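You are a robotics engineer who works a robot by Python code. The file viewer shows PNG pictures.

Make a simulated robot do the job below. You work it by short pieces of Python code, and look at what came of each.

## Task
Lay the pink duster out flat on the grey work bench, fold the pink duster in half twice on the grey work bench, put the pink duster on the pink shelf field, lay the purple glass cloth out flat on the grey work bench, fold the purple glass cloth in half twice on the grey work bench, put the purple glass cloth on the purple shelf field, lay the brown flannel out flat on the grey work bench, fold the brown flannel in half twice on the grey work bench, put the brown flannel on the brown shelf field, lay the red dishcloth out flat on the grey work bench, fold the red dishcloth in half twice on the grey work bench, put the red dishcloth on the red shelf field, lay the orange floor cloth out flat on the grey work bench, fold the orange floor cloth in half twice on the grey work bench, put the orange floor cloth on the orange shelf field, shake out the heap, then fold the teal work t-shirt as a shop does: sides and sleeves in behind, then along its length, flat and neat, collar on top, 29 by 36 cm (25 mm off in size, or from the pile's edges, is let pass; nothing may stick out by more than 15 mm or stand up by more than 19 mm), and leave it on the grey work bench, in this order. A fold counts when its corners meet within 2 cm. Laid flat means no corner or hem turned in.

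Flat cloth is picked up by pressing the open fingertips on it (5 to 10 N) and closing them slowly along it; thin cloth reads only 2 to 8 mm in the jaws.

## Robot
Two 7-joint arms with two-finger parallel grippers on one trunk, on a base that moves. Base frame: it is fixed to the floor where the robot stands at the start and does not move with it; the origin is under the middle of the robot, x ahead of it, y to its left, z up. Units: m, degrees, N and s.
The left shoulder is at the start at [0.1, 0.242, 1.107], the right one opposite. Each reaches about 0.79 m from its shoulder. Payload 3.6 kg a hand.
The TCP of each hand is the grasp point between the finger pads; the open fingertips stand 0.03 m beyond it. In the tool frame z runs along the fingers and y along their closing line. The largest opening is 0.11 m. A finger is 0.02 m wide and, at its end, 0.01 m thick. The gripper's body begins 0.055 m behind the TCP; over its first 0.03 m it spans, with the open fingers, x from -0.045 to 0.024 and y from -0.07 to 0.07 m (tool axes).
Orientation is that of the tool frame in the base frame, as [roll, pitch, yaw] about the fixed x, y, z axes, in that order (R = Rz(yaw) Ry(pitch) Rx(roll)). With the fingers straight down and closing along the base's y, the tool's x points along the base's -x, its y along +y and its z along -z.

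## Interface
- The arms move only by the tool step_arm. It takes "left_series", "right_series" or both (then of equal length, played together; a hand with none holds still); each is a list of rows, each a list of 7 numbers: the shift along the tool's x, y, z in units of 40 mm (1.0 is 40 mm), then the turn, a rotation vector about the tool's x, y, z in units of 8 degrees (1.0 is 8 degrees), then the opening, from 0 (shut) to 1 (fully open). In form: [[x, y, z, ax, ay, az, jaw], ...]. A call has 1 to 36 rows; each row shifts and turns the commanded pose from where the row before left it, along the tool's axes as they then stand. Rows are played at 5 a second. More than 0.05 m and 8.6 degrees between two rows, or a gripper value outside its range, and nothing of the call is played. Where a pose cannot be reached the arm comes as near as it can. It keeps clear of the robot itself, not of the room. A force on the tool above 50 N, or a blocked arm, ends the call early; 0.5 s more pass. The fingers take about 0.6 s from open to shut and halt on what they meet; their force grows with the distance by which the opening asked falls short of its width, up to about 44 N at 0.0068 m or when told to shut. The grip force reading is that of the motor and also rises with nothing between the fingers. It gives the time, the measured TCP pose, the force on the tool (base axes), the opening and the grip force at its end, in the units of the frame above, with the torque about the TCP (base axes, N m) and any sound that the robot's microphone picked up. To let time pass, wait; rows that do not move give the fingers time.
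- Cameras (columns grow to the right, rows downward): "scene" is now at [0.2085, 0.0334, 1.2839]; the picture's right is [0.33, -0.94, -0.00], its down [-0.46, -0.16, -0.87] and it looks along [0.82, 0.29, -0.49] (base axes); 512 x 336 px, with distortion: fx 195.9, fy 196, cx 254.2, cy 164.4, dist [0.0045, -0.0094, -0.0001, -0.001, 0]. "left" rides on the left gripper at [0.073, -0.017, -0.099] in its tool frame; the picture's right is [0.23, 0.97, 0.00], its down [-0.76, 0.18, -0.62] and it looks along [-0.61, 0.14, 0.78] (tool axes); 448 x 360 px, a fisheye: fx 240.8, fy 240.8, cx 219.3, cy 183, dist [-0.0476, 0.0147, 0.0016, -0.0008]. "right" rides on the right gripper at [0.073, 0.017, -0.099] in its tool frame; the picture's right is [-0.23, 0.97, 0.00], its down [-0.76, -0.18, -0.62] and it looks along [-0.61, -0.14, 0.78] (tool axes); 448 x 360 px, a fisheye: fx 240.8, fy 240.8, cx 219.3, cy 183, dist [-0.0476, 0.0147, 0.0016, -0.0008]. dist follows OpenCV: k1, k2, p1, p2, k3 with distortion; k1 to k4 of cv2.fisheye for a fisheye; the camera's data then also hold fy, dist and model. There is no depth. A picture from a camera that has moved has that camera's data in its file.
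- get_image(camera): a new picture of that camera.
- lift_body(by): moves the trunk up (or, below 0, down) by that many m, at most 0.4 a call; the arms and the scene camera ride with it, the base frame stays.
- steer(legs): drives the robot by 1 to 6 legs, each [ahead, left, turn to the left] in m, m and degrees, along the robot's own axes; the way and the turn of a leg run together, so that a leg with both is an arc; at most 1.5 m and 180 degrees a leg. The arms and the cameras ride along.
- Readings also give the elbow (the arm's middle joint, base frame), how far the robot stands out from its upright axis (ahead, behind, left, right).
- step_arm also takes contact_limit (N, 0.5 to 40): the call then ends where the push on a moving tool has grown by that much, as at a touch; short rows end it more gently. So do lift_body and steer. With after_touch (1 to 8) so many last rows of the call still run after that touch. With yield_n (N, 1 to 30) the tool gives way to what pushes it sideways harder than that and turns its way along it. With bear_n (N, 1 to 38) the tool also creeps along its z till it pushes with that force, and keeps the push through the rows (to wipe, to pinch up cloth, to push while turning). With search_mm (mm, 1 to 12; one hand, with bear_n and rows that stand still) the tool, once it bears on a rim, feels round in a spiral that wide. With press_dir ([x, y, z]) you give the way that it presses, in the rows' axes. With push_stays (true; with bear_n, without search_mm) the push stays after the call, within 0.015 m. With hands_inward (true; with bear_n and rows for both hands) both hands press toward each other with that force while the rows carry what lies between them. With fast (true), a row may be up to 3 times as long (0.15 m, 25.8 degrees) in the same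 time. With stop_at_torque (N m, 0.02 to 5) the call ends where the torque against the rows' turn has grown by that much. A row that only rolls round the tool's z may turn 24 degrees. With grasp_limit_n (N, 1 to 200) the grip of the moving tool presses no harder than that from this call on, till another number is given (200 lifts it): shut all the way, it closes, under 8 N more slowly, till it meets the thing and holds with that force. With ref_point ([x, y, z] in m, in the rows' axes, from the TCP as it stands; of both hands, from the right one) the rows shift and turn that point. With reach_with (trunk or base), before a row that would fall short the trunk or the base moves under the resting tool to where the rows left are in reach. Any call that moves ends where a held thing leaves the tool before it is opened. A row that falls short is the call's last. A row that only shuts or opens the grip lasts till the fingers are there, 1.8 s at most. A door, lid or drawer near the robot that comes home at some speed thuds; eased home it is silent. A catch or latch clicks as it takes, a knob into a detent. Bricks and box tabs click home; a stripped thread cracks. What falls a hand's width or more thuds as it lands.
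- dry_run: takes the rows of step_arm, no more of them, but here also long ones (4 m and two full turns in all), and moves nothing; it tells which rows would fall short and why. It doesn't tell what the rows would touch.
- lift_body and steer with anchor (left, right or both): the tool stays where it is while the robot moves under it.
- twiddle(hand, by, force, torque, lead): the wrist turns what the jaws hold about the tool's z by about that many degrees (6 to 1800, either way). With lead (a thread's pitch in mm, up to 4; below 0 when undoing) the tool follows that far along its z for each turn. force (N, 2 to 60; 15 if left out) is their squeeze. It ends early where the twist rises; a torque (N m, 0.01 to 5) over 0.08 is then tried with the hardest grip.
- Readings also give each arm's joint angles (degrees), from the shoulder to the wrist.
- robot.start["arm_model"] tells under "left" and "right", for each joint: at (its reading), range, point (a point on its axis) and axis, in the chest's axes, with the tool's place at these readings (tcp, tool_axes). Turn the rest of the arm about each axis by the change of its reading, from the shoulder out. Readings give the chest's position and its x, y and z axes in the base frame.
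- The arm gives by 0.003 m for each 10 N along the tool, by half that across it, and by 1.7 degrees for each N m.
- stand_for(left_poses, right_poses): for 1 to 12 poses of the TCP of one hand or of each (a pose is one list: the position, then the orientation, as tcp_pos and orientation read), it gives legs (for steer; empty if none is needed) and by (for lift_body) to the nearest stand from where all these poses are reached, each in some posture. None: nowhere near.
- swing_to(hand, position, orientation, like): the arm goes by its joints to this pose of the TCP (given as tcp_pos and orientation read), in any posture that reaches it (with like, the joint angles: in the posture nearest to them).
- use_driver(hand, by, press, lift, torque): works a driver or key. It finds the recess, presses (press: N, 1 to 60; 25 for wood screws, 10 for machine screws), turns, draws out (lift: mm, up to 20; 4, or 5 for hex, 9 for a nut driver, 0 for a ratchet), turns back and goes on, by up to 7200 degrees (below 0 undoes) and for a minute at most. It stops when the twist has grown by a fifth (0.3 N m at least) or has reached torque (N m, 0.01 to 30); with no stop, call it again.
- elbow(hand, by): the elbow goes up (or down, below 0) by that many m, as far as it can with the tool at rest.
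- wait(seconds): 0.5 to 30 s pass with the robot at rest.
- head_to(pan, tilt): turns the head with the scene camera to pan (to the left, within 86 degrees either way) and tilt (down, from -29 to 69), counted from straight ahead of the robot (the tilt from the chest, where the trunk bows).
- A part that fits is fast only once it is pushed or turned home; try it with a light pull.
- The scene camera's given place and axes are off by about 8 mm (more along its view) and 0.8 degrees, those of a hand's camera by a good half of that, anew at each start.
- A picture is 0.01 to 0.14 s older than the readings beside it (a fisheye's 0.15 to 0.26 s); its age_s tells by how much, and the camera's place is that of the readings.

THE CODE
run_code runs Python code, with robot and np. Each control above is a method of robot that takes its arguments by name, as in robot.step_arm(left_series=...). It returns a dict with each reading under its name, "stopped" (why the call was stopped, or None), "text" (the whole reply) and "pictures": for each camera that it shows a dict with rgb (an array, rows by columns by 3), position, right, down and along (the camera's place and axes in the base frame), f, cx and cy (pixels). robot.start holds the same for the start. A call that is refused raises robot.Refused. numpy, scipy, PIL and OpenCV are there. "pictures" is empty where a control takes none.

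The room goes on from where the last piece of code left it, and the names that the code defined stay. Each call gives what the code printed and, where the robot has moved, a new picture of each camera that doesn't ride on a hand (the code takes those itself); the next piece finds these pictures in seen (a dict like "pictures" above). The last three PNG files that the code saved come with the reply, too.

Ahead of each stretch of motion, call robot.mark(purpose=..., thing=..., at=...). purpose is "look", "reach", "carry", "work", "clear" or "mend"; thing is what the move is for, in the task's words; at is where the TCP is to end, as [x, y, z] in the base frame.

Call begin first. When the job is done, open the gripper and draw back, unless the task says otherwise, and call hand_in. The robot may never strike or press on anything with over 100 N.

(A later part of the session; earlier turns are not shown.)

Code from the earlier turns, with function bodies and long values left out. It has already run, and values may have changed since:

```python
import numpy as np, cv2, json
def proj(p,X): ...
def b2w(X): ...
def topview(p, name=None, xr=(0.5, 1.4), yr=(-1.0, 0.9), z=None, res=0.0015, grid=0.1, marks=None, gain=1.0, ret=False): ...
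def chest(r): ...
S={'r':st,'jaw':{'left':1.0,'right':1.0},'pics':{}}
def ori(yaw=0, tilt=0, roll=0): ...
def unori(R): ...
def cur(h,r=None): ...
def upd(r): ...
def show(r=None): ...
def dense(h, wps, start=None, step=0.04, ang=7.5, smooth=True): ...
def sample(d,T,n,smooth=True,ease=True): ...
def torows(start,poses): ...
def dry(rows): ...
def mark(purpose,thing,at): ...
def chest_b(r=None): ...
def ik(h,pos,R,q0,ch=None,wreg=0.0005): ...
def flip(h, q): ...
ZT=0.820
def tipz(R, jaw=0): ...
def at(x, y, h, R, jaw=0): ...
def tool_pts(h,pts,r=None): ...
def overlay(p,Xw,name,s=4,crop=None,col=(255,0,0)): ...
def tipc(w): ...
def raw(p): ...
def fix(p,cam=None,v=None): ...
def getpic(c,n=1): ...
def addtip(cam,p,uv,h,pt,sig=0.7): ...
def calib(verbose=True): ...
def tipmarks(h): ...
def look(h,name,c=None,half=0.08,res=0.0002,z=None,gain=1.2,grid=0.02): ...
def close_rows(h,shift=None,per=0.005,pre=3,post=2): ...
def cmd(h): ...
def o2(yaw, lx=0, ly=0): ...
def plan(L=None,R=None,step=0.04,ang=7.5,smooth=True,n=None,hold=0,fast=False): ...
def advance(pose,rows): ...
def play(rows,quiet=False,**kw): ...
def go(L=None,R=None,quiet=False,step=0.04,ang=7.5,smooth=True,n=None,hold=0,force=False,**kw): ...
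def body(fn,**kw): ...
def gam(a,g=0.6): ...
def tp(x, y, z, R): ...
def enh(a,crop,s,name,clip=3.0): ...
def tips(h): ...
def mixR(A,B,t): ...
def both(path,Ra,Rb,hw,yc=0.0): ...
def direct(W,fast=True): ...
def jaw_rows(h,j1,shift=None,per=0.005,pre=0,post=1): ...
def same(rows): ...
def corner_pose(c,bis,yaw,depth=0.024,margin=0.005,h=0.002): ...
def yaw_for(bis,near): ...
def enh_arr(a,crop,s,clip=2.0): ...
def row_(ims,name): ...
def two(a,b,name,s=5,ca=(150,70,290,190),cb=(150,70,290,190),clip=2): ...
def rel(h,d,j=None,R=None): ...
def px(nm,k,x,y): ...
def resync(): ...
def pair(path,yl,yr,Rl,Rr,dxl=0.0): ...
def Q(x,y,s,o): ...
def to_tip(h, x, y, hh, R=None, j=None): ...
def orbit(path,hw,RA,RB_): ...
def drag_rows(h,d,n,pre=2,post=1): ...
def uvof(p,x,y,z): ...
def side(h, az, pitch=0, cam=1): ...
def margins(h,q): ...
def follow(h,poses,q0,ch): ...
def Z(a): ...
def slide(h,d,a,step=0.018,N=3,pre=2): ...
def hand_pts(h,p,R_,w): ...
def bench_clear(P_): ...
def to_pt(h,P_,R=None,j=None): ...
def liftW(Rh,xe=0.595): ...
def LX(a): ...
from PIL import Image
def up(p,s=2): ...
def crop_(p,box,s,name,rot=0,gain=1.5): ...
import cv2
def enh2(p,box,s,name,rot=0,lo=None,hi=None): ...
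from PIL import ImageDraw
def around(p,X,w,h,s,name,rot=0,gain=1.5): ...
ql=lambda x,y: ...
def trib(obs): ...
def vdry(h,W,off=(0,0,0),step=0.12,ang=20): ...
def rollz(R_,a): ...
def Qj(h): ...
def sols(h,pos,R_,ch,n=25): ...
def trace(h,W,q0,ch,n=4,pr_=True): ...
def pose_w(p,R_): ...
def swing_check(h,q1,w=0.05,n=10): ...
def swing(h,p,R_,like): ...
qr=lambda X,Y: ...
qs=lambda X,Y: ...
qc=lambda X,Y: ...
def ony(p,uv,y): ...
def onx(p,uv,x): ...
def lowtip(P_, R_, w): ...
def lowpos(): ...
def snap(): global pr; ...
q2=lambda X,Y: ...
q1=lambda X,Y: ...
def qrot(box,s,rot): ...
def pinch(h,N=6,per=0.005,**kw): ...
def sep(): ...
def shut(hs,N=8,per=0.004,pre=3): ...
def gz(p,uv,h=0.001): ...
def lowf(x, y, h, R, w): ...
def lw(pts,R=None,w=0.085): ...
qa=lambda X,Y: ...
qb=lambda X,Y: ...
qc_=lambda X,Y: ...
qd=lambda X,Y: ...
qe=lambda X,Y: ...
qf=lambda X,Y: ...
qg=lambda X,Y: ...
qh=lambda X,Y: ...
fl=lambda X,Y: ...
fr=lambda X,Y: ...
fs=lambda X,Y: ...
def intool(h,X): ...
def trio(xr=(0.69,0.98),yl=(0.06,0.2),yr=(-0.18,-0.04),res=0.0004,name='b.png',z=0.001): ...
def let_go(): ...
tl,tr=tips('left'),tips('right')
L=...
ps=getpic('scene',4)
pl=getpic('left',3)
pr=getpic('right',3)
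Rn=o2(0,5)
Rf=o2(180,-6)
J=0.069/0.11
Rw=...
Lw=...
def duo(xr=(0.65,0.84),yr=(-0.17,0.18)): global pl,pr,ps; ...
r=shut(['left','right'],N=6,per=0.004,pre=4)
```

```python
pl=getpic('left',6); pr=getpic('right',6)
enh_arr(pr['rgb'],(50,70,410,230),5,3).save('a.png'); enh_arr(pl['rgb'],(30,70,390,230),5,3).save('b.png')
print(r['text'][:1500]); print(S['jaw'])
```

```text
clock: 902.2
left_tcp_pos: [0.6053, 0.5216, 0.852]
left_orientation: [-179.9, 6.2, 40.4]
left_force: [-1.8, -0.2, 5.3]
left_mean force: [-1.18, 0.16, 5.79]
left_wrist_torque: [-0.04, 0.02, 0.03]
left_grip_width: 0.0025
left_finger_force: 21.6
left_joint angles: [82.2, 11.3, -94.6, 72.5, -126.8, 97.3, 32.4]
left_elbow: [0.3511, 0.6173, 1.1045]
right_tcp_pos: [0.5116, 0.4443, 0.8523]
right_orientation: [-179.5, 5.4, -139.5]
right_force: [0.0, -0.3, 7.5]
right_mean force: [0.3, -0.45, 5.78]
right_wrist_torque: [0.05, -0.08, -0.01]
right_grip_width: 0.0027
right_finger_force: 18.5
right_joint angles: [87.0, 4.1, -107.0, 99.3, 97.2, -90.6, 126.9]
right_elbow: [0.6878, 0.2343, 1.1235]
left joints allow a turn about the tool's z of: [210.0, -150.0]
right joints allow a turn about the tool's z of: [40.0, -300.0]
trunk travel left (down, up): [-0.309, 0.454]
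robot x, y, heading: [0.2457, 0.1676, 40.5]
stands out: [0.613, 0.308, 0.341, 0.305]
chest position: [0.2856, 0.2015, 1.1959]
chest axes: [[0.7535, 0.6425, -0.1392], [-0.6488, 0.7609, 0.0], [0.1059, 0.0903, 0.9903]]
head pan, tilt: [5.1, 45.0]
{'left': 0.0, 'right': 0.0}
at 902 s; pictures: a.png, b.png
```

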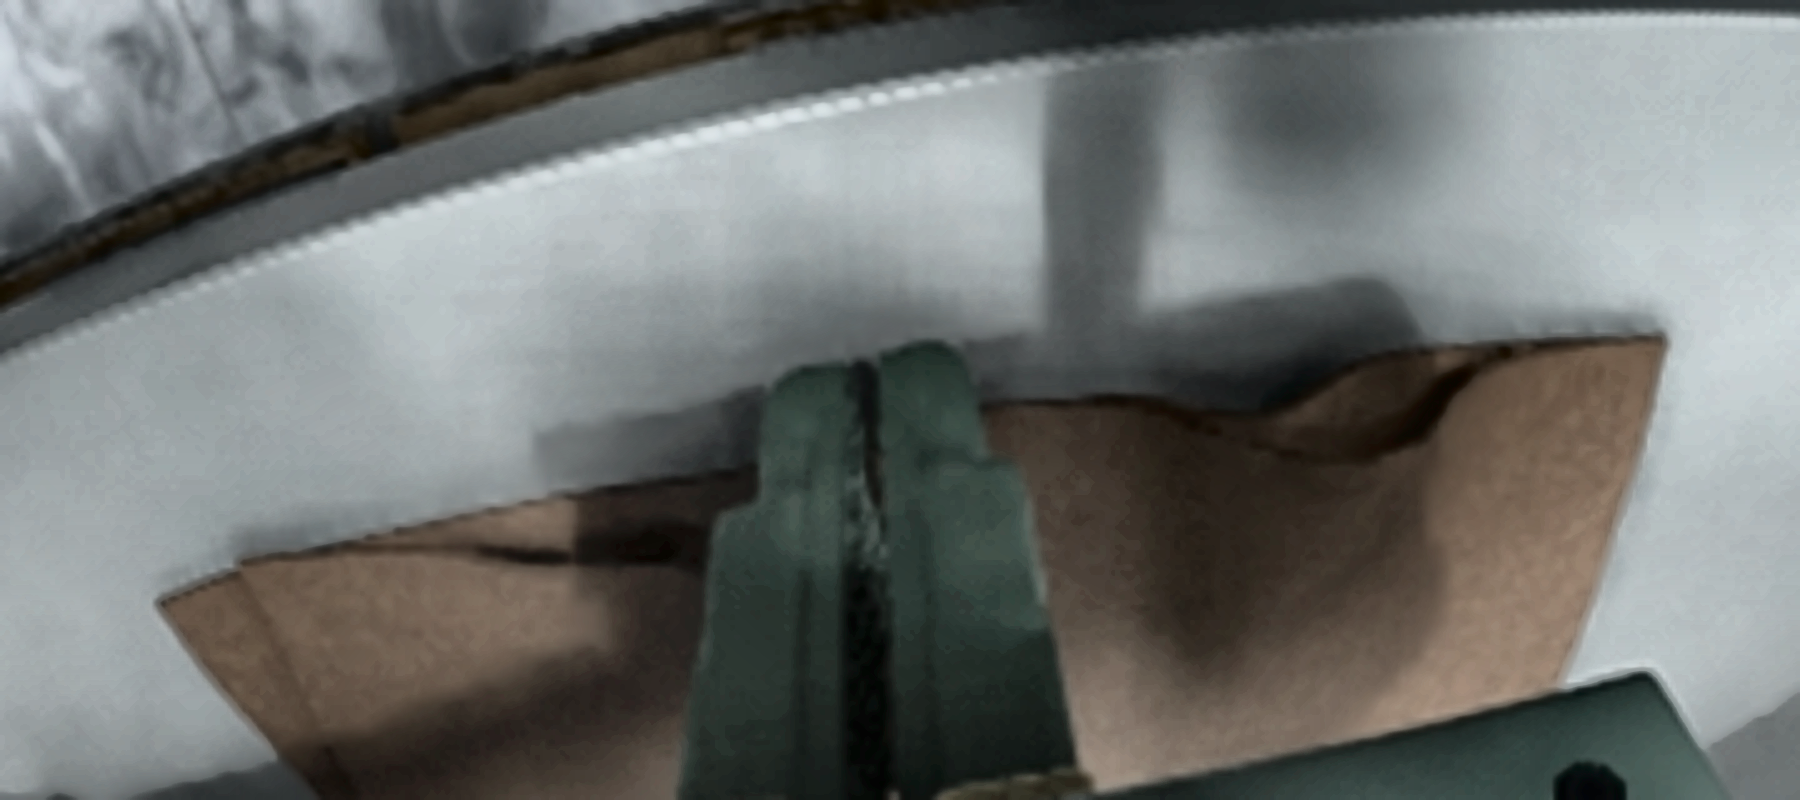

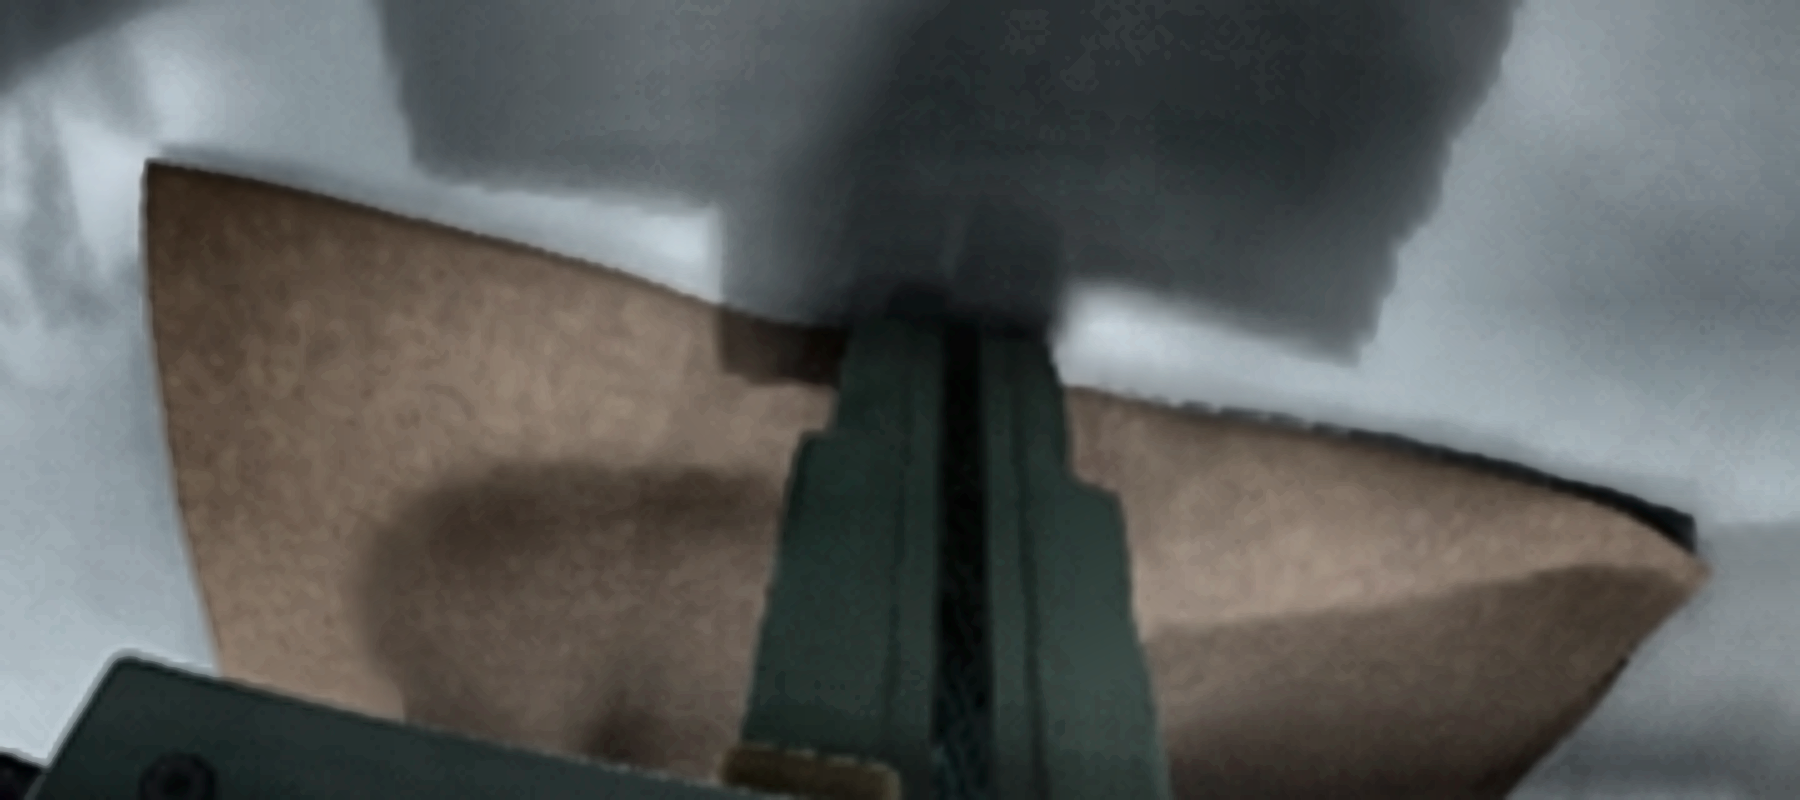

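```python
mark('mend','brown flannel',(0.795,0.004,0.865))
rows=[[0,0,0,0,0,0,0.0]]*2+[[0,0,0,0,0,0,float(v)/0.11] for v in np.linspace(0.008,0.072,11)]
r=play({'left':rows,'right':rows},bear_n=4,quiet=True)
S['cmd']={}
go(L=[rel('left',(0,0,0.02))],R=[rel('right',(0,0,0.02))],hold=1)
duo()
enh_arr(pr['rgb'],(50,70,410,230),5,3).save('b.png')
```

```text
t 917.2 stopped: None
  left [0.7999 0.0036 0.8697] [ 1.8e+02  6.2e+00 -1.0e-01] F [ 0.8 -0.1  0.2] w 0.0721 g 0.1 q [84, 12, -94, 74, -126, 99, 33]
  right [0.6772 0.0068 0.8705] [-0.2  5.1 -0. ] F [-0.2 -0.2  0.4] w 0.0719 g 0.0 q [89, 5, -106, 101, 100, -91, 128]
  base [ 0.296 -0.032] 0.1 chest [ 0.349 -0.032  1.196] bow 8.0 trunk [-0.309, 0.454]
at 917 s; pictures: scene, a.png, b.png
```

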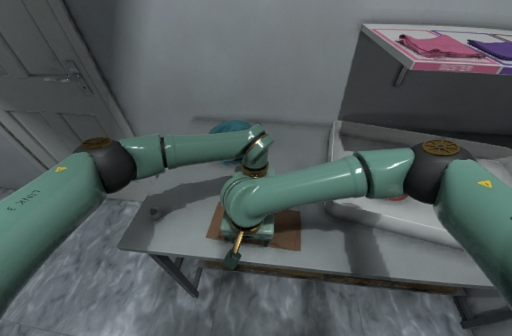

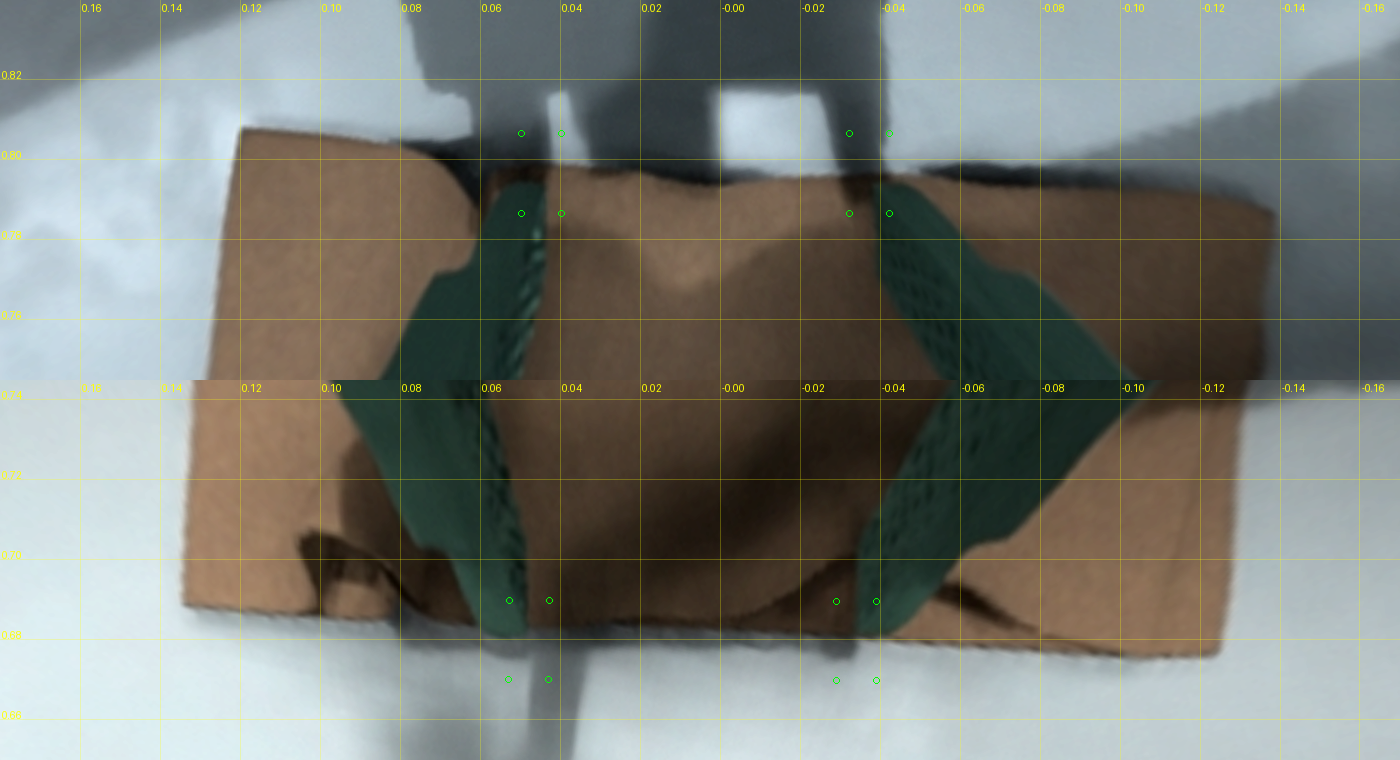

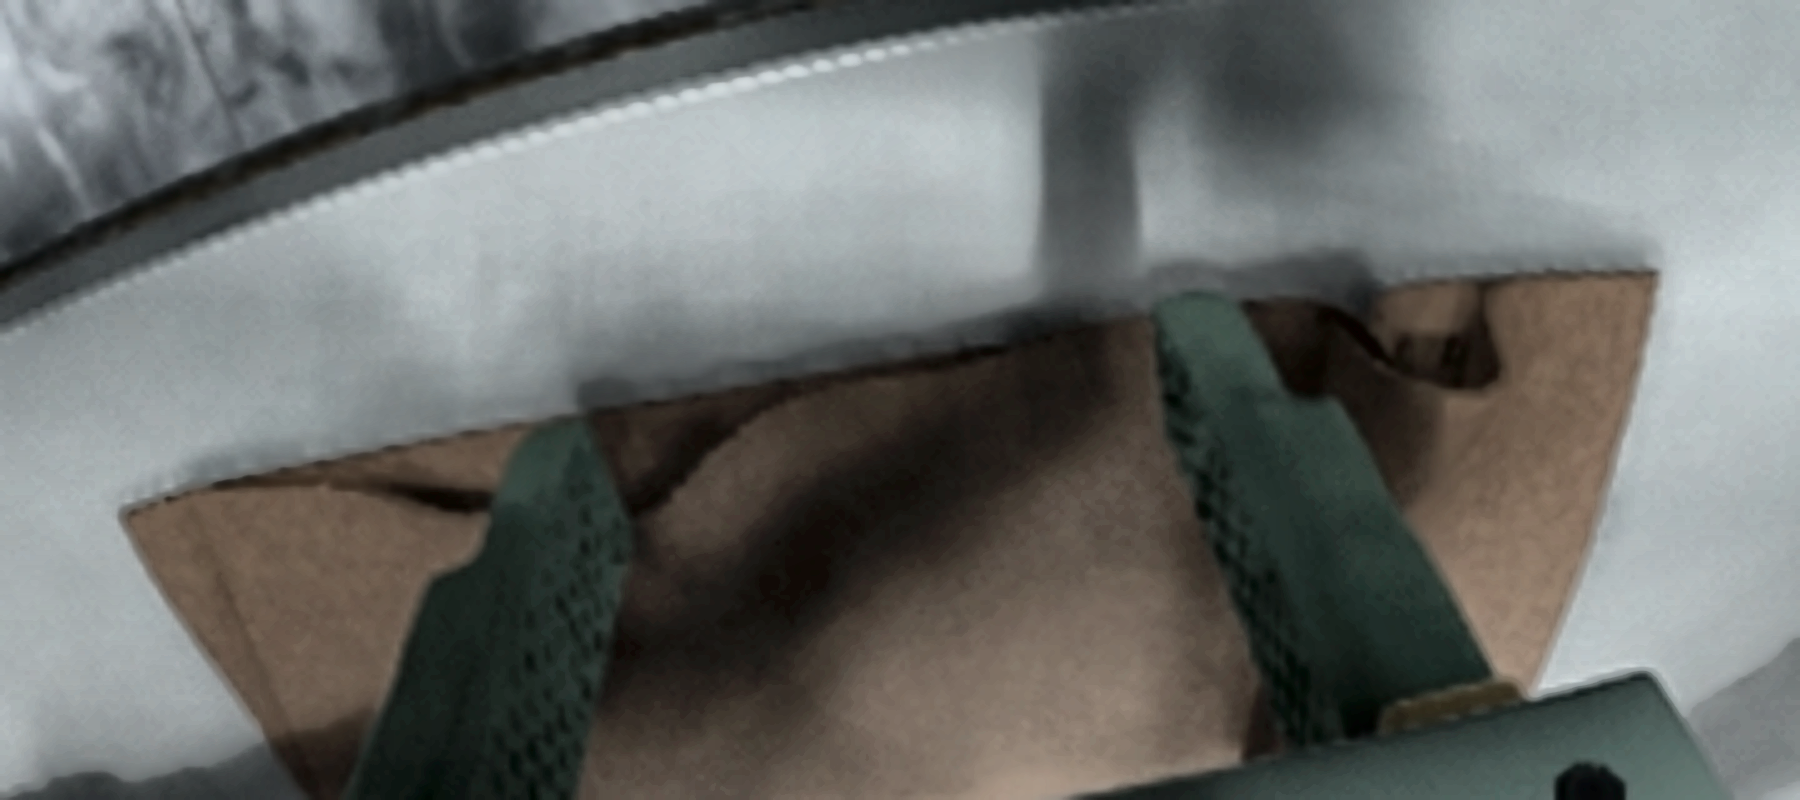

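```python
def sideview(p,A,B,name=None,hr=(-0.01,0.04),res=0.0002,clip=3,ext=0.01):
    A=np.array(A,float);B=np.array(B,float);L_=np.linalg.norm(B-A);d=(B-A)/L_
    ss=np.arange(-ext,L_+ext,res); hs=np.arange(hr[1],hr[0],-res); Sg,H=np.meshgrid(ss,hs)
    P_=b2w(np.stack([A[0]+d[0]*Sg.ravel(),A[1]+d[1]*Sg.ravel(),ZT+H.ravel()],1)); uv=proj(p,P_).astype(np.float32)
    out=cv2.remap(p['rgb'],uv[:,0].reshape(Sg.shape),uv[:,1].reshape(Sg.shape),cv2.INTER_CUBIC)
    out=np.clip(255*(out/255.)**0.6*1.3,0,255).astype(np.uint8)
    im=Image.fromarray(out); dr=ImageDraw.Draw(im,'RGBA')
    for s_ in np.arange(0,L_+ext,0.01):
        c_=(s_+ext)/res; dr.line([(c_,im.height-14),(c_,im.height)],fill=(255,255,0,200)); 
        if int(round(s_*100))%2==0: dr.text((c_+2,im.height-12),'%d'%round(s_*100),fill=(255,255,0,255))
    for h_ in np.arange(0,hr[1],0.01):
        r_=(hr[1]-h_)/res; dr.line([(0,r_),(im.width,r_)],fill=(255,255,0,50))
    if name: im.save(name)
    return im
prOld=pr; pr=getpic('right',10); pl=getpic('left',10)
a=sideview(pr,(0.6885,0.1345),(0.6765,-0.125),res=0.00016); b=sideview(pl,(0.808,0.12),(0.795,-0.138),res=0.00016)
im=Image.new('RGB',(a.width,a.height+b.height)); im.paste(a,(0,0)); im.paste(b,(0,a.height)); im.save('a.png')
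```

```text
at 917 s; pictures: a.png
```

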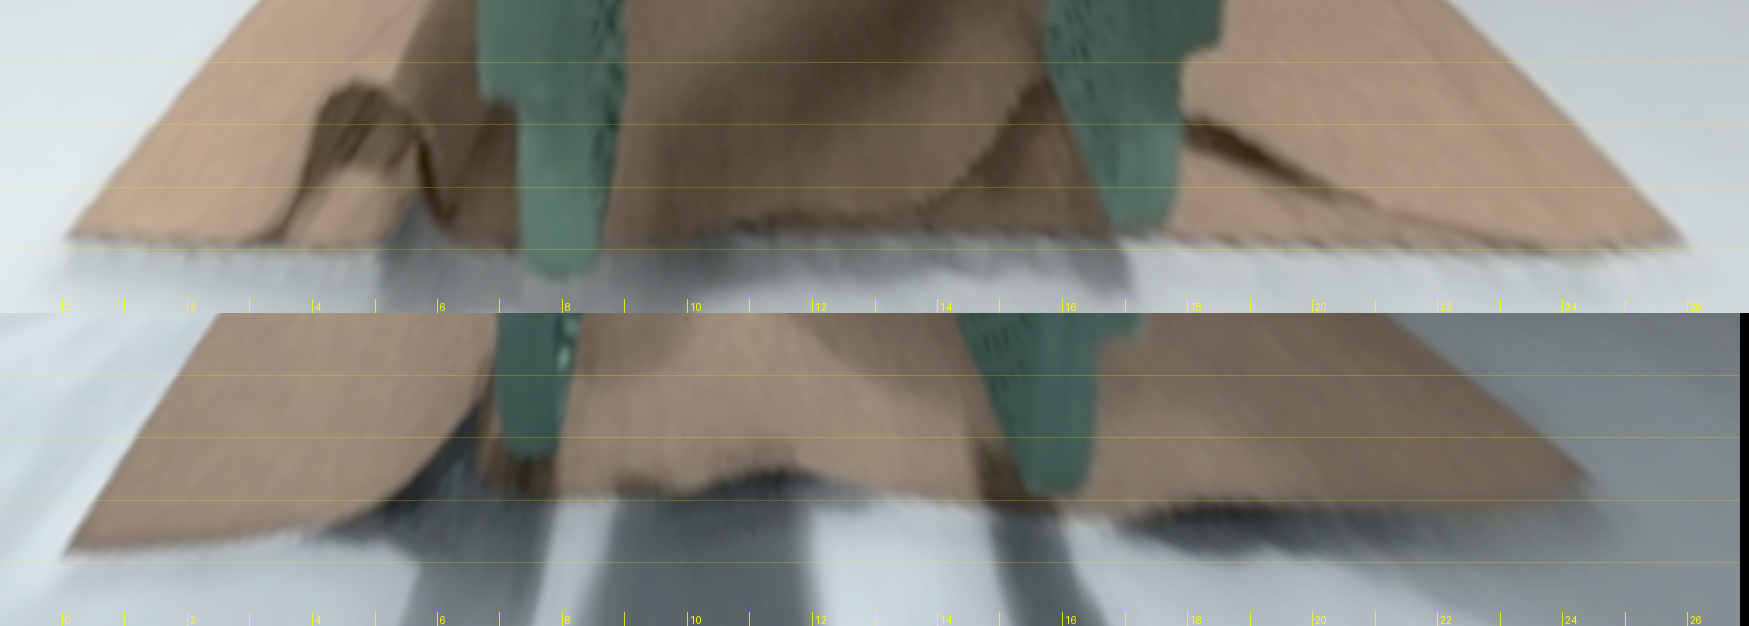

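```python
Jw=0.07/0.11; Rl=o2(263); Rr=o2(79)
mark('mend','brown flannel',at(0.733,-0.107,0.003,Rr))
Lw=[(at(0.79,0.04,0.05,o2(205,-5),Jw),o2(205,-5),Jw),(at(0.755,0.11,0.045,o2(252),Jw),o2(252),Jw),(at(0.747,0.119,0.005,Rl,Jw),Rl,Jw)]
Rw=[(at(0.69,-0.035,0.05,o2(22,4),Jw),o2(22,4),Jw),(at(0.726,-0.10,0.045,o2(68),Jw),o2(68),Jw),(at(0.733,-0.108,0.005,Rr,Jw),Rr,Jw)]
go(L=Lw,R=Rw,step=0.03,hold=1)
ps=getpic('scene',4); pl=getpic('left',3); pr=getpic('right',3)
trio(xr=(0.65,0.84),yl=(0.05,0.17),yr=(-0.17,-0.05),res=0.00033,z=0.002)
```

```text
t 920.3 stopped: None
  left [0.7462 0.1188 0.853 ] [-97.   -0.1  -0.1] F [0.1 0.9 1.5] w 0.0703 g 0.1 q [71, 36, -83, 104, -146, 104, 117]
  right [ 0.7322 -0.1084  0.8533] [79.  -0.4  0.2] F [-0.5  0.3  1. ] w 0.0698 g 0.1 q [81, 25, -96, 101, 101, -97, 29]
  base [ 0.296 -0.032] 0.1 chest [ 0.349 -0.032  1.196] bow 8.0 trunk [-0.309, 0.454]
at 920 s; pictures: scene, b.png
```

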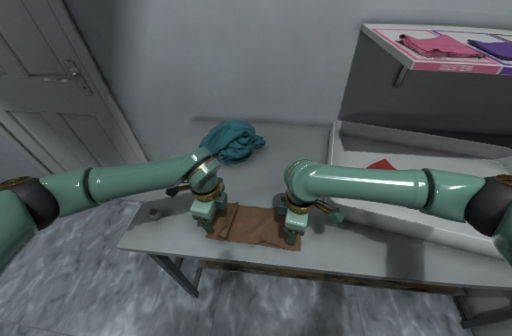

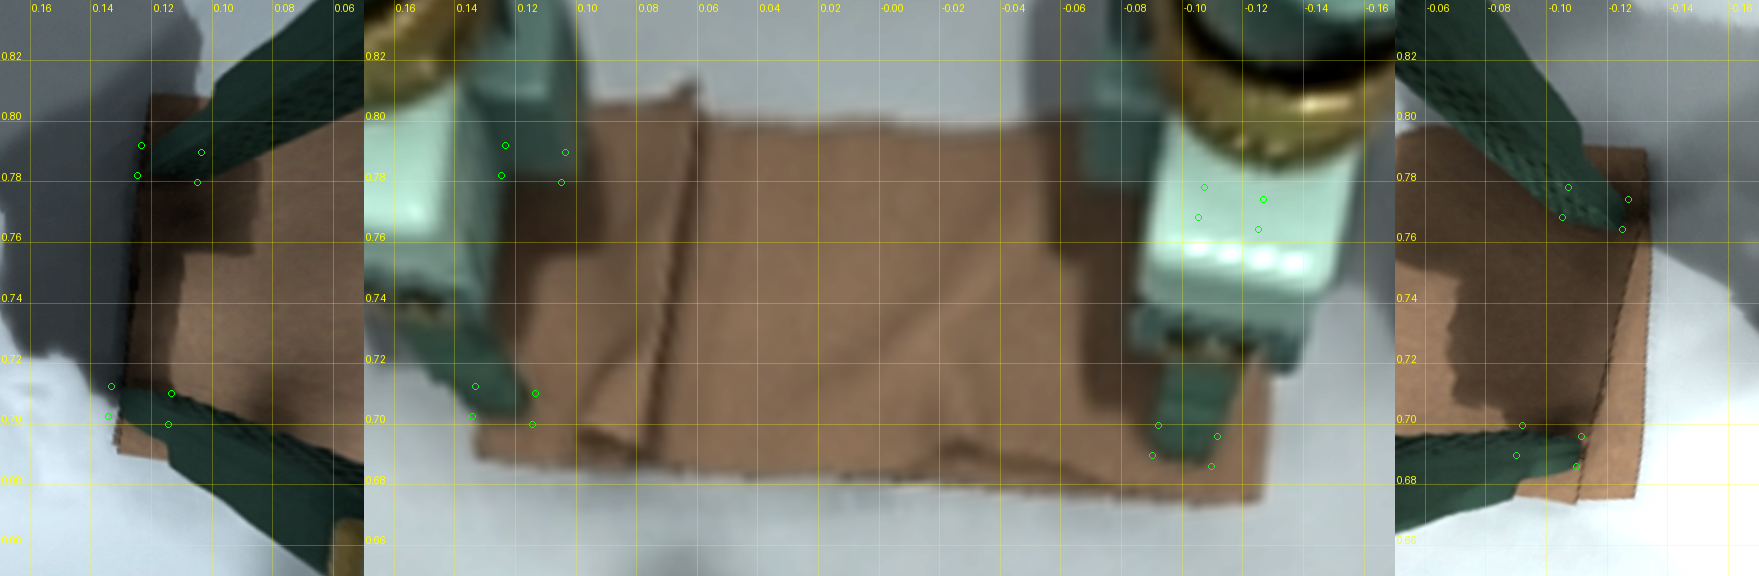

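```python
Lw=[rel('left',(0,0.012,0),R=o2(265)),rel('left',(0,0.024,0),R=o2(266.5)),rel('left',(0,0.024,0),R=o2(266.5))]
Rw=[rel('right',(0.001,-0.005,0),R=o2(82)),rel('right',(0.002,-0.011,0),R=o2(85)),rel('right',(0.003,-0.021,0),R=o2(90))]
rows=plan(L=Lw,R=Rw,step=0.004,ang=2,smooth=False)
rows={h:[[0,0,0,0,0,0,Jw]]*3+v+[[0,0,0,0,0,0,Jw]] for h,v in rows.items()}
r=play(rows,bear_n=4)
ps=getpic('scene',4); pl=getpic('left',3); pr=getpic('right',3)
trio(xr=(0.65,0.84),yl=(0.06,0.18),yr=(-0.17,-0.05),res=0.00033,z=0.002)
```

```text
t 923.2 stopped: None
  left [0.7467 0.1427 0.8538] [-93.9  -0.1  -0. ] F [ 0.4 -1.2  3.2] w 0.0703 g 0.0 q [70, 40, -82, 105, -146, 103, 118]
  right [ 0.7349 -0.1299  0.8524] [90.2 -0.   0.1] F [-0.3  1.3  3.7] w 0.0698 g 0.0 q [80, 28, -95, 102, 100, -97, 15]
  base [ 0.296 -0.032] 0.1 chest [ 0.348 -0.032  1.196] bow 8.0 trunk [-0.309, 0.454]
at 923 s; pictures: scene, b.png
```

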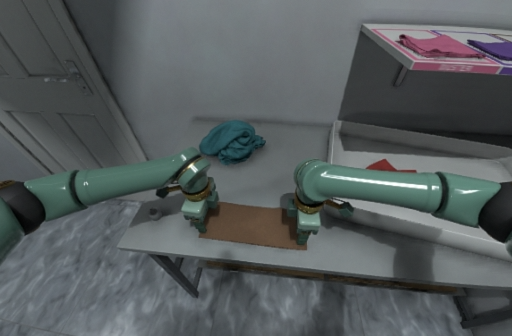

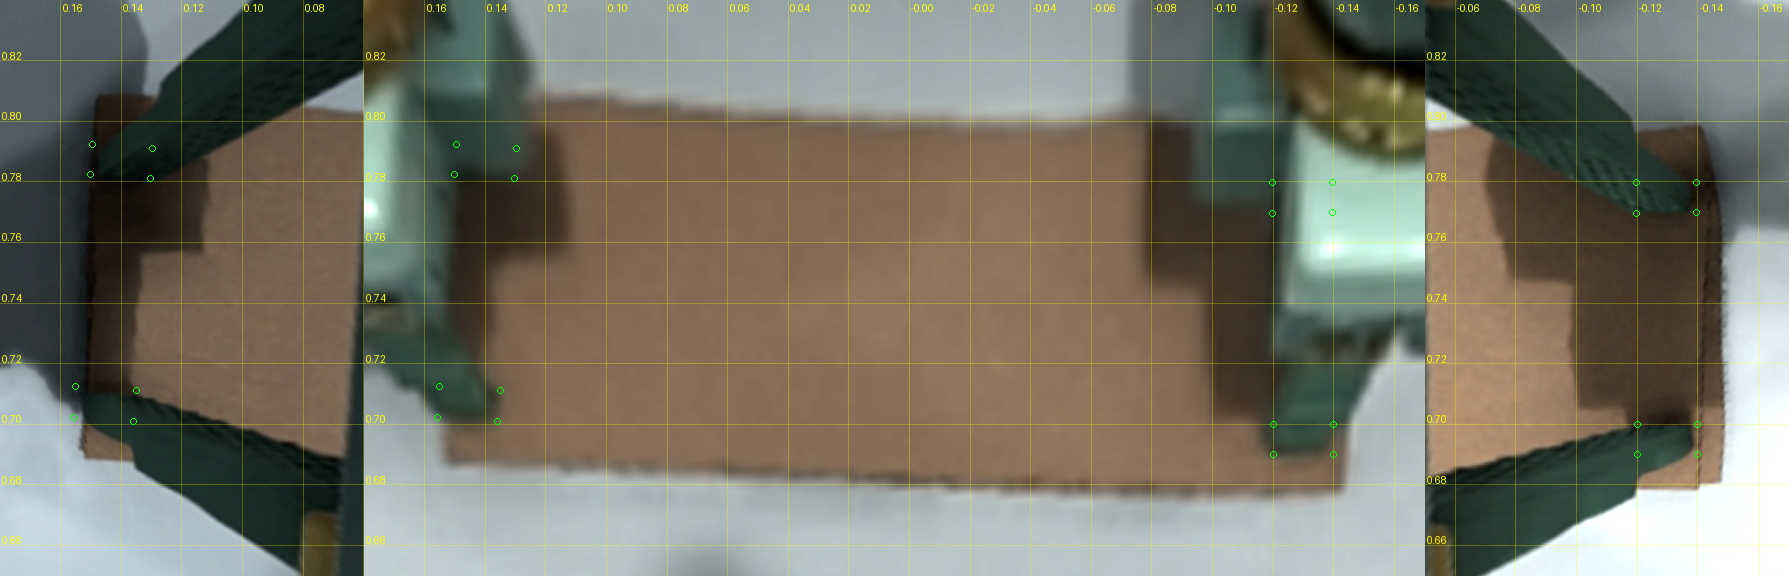

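```python
Rn=o2(-1.7,5); Rf=o2(178.3,-6); J=0.055/0.11; S['cmd']={}
mark('reach','brown flannel',(0.795,0.0035,0.865))
Rw=[rel('right',(0,0,0.015)),(at(0.72,-0.09,0.04,o2(55,0),0.55),o2(55,0),0.55),(at(0.69,-0.01,0.03,o2(5,4),J),o2(5,4),J),(at(0.6845,0.005,0.011,Rn,J),Rn,J)]
Lw=[rel('left',(0,0,0.015)),(at(0.77,0.10,0.04,o2(232,-2),0.55),o2(232,-2),0.55),(at(0.795,0.018,0.03,o2(185,-6),J),o2(185,-6),J),(at(0.796,0.0035,0.011,Rf,J),Rf,J)]
r=go(L=Lw,R=Rw,step=0.03,hold=1)
duo()
```

```text
t 926.6 stopped: None
  left [0.7989 0.0038 0.8598] [178.5   6.2   0.2] F [ 0.3 -0.6 -0.6] w 0.055 g 0.1 q [84, 12, -95, 74, -125, 97, 32]
  right [0.6832 0.0058 0.8586] [-1.7  4.7 -0.3] F [ 0.9  0.6 -0.1] w 0.0549 g 0.1 q [88, 4, -107, 99, 99, -90, 127]
  base [ 0.296 -0.032] 0.1 chest [ 0.349 -0.032  1.196] bow 8.0 trunk [-0.309, 0.454]
at 927 s; pictures: scene, a.png
```

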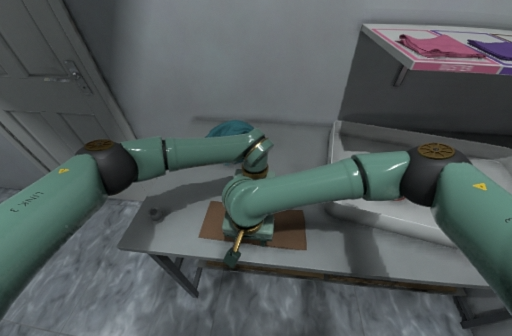

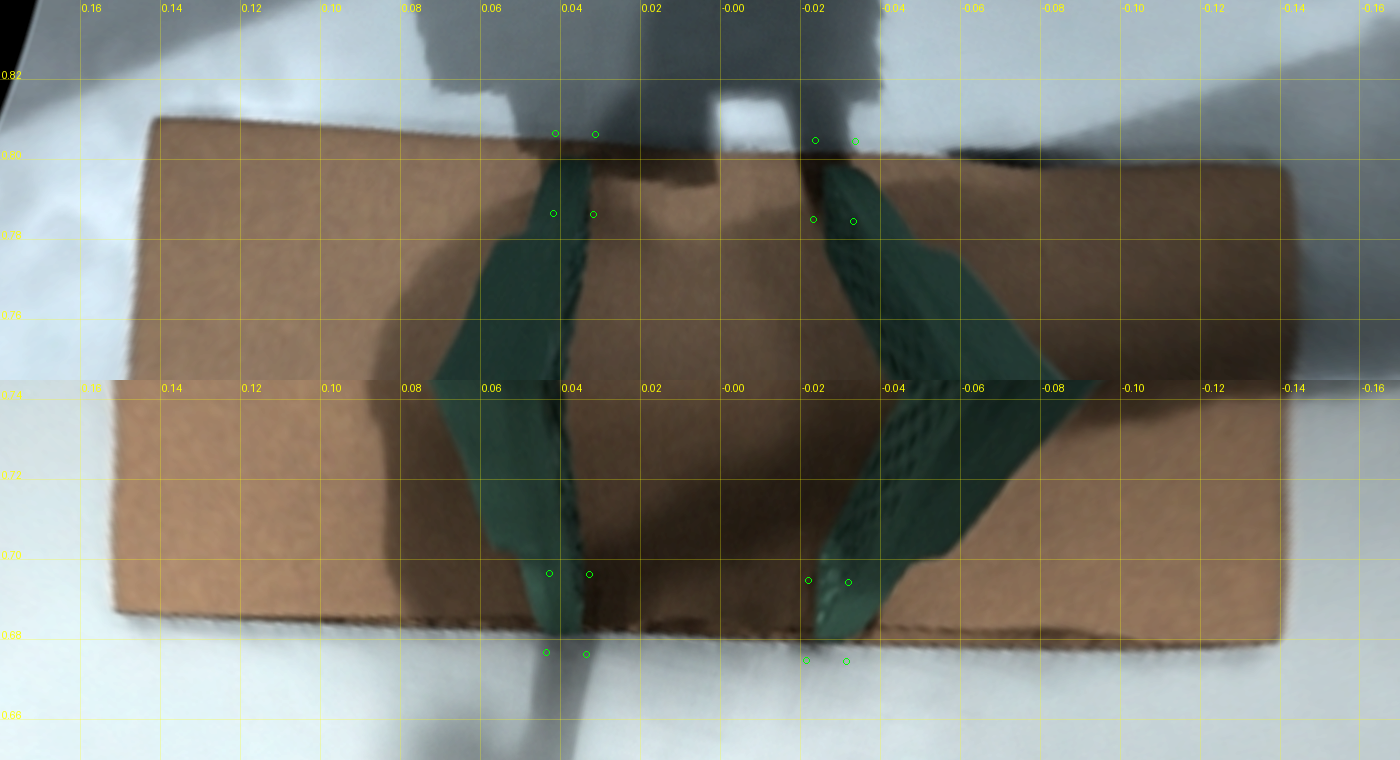

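```python
mark('work','brown flannel',(0.797,0.001,0.853))
go(L=[to_tip('left',0.797,0.001,0.003,Rf)],R=[to_tip('right',0.685,0.0055,0.003,Rn)],quiet=True,hold=1)
print(tips('left'),tips('right'))
r=shut(['left','right'],N=6,per=0.005,pre=4)
duo(); print(tips('left'),tips('right'))
enh_arr(pr['rgb'],(50,70,410,230),5,3).save('b.png')
```

```text
[0.79673128 0.00184134 0.82327565] [0.68548648 0.0057834  0.82419704]
t 932.6 stopped: stopped in row 14 (left hand): the held thing left the tool; the commanded pose is now the measured one
  left [7.994e-01 1.000e-04 8.526e-01] [ 1.784e+02  6.000e+00 -1.000e-01] F [-1.3 -0.6  1.6] w 0.006 g 2.0 q [83, 10, -96, 72, -126, 96, 32]
  right [0.6831 0.0069 0.8531] [-1.7  4.9  0. ] F [ 0.3 -0.7  1.8] w 0.0042 g 0.1 q [88, 4, -107, 98, 98, -89, 127]
  base [ 0.296 -0.032] 0.0 chest [ 0.349 -0.032  1.196] bow 8.0 trunk [-0.309, 0.454]
  ! stopped in row 14 (left hand): the held thing left the tool; the commanded pose is now the measured one
t 934.8 stopped: None
  left [ 7.992e-01 -3.000e-04  8.524e-01] [178.6   5.9  -0.3] F [-0.1  0.6  5.3] w 0.0027 g 44.3 q [83, 10, -96, 72, -126, 96, 32]
  right [0.6835 0.0071 0.8527] [-1.5  4.7 -0.1] F [ 0.4 -0.3  6.6] w 0.002 g 44.5 q [88, 4, -107, 98, 98, -89, 126]
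  base [ 0.296 -0.032] 0.1 chest [ 0.348 -0.032  1.196] bow 8.0 trunk [-0.309, 0.454]
[ 7.96142031e-01 -1.84857651e-05  8.22559325e-01] [0.68595052 0.00699203 0.82280092]
at 935 s; pictures: scene, a.png, b.png
```

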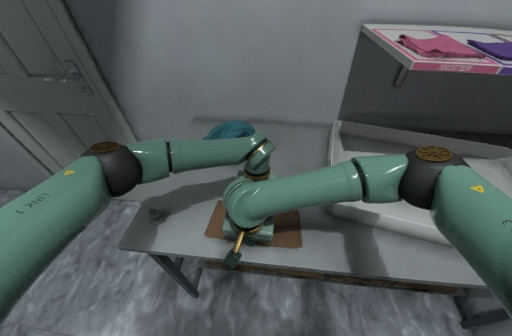

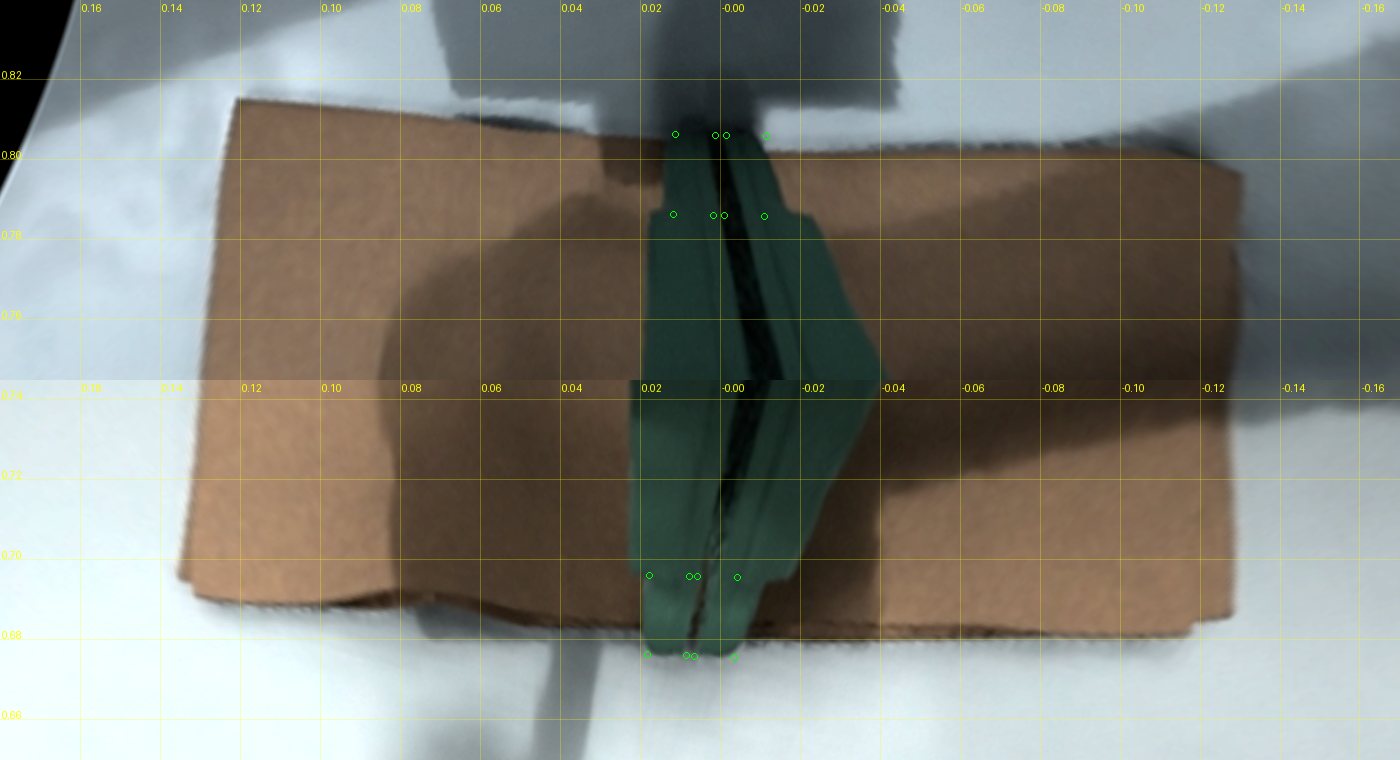

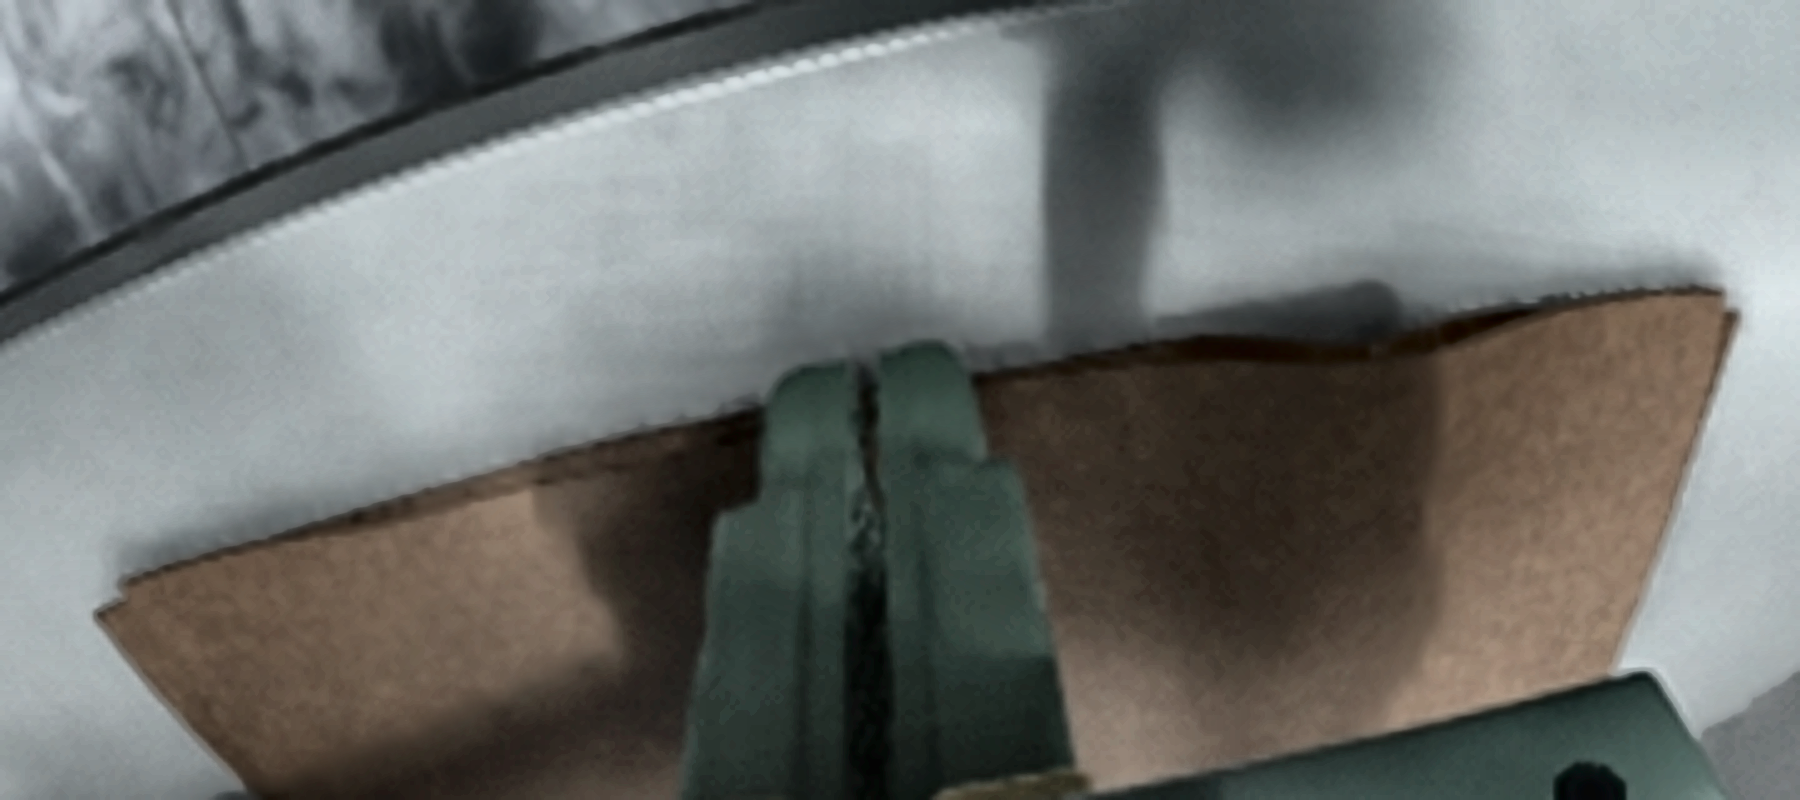

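```python
S['cmd']={}
go(L=[rel('left',(0,0,0.04))],R=[rel('right',(0,0,0.04))],step=0.015,hold=1)
pl=getpic('left',5); pr=getpic('right',5)
enh_arr(pr['rgb'],(70,50,390,230),5,3).save('a.png'); enh_arr(pl['rgb'],(50,50,370,230),5,3).save('b.png')
```

```text
t 935.7 stopped: None
  left [0.7989 0.0011 0.8901] [ 1.784e+02  5.900e+00 -1.000e-01] F [ 0.5  0.4 -0.8] w 0.0026 g 43.8 q [87, 12, -95, 76, -124, 100, 32]
  right [0.6829 0.0064 0.8904] [-1.7  4.6  0. ] F [ 1.5  0.  -0.8] w 0.002 g 43.8 q [93, 5, -105, 101, 104, -91, 128]
  base [ 0.296 -0.032] 0.1 chest [ 0.349 -0.032  1.196] bow 8.0 trunk [-0.309, 0.454]
at 936 s; pictures: scene, a.png, b.png
```

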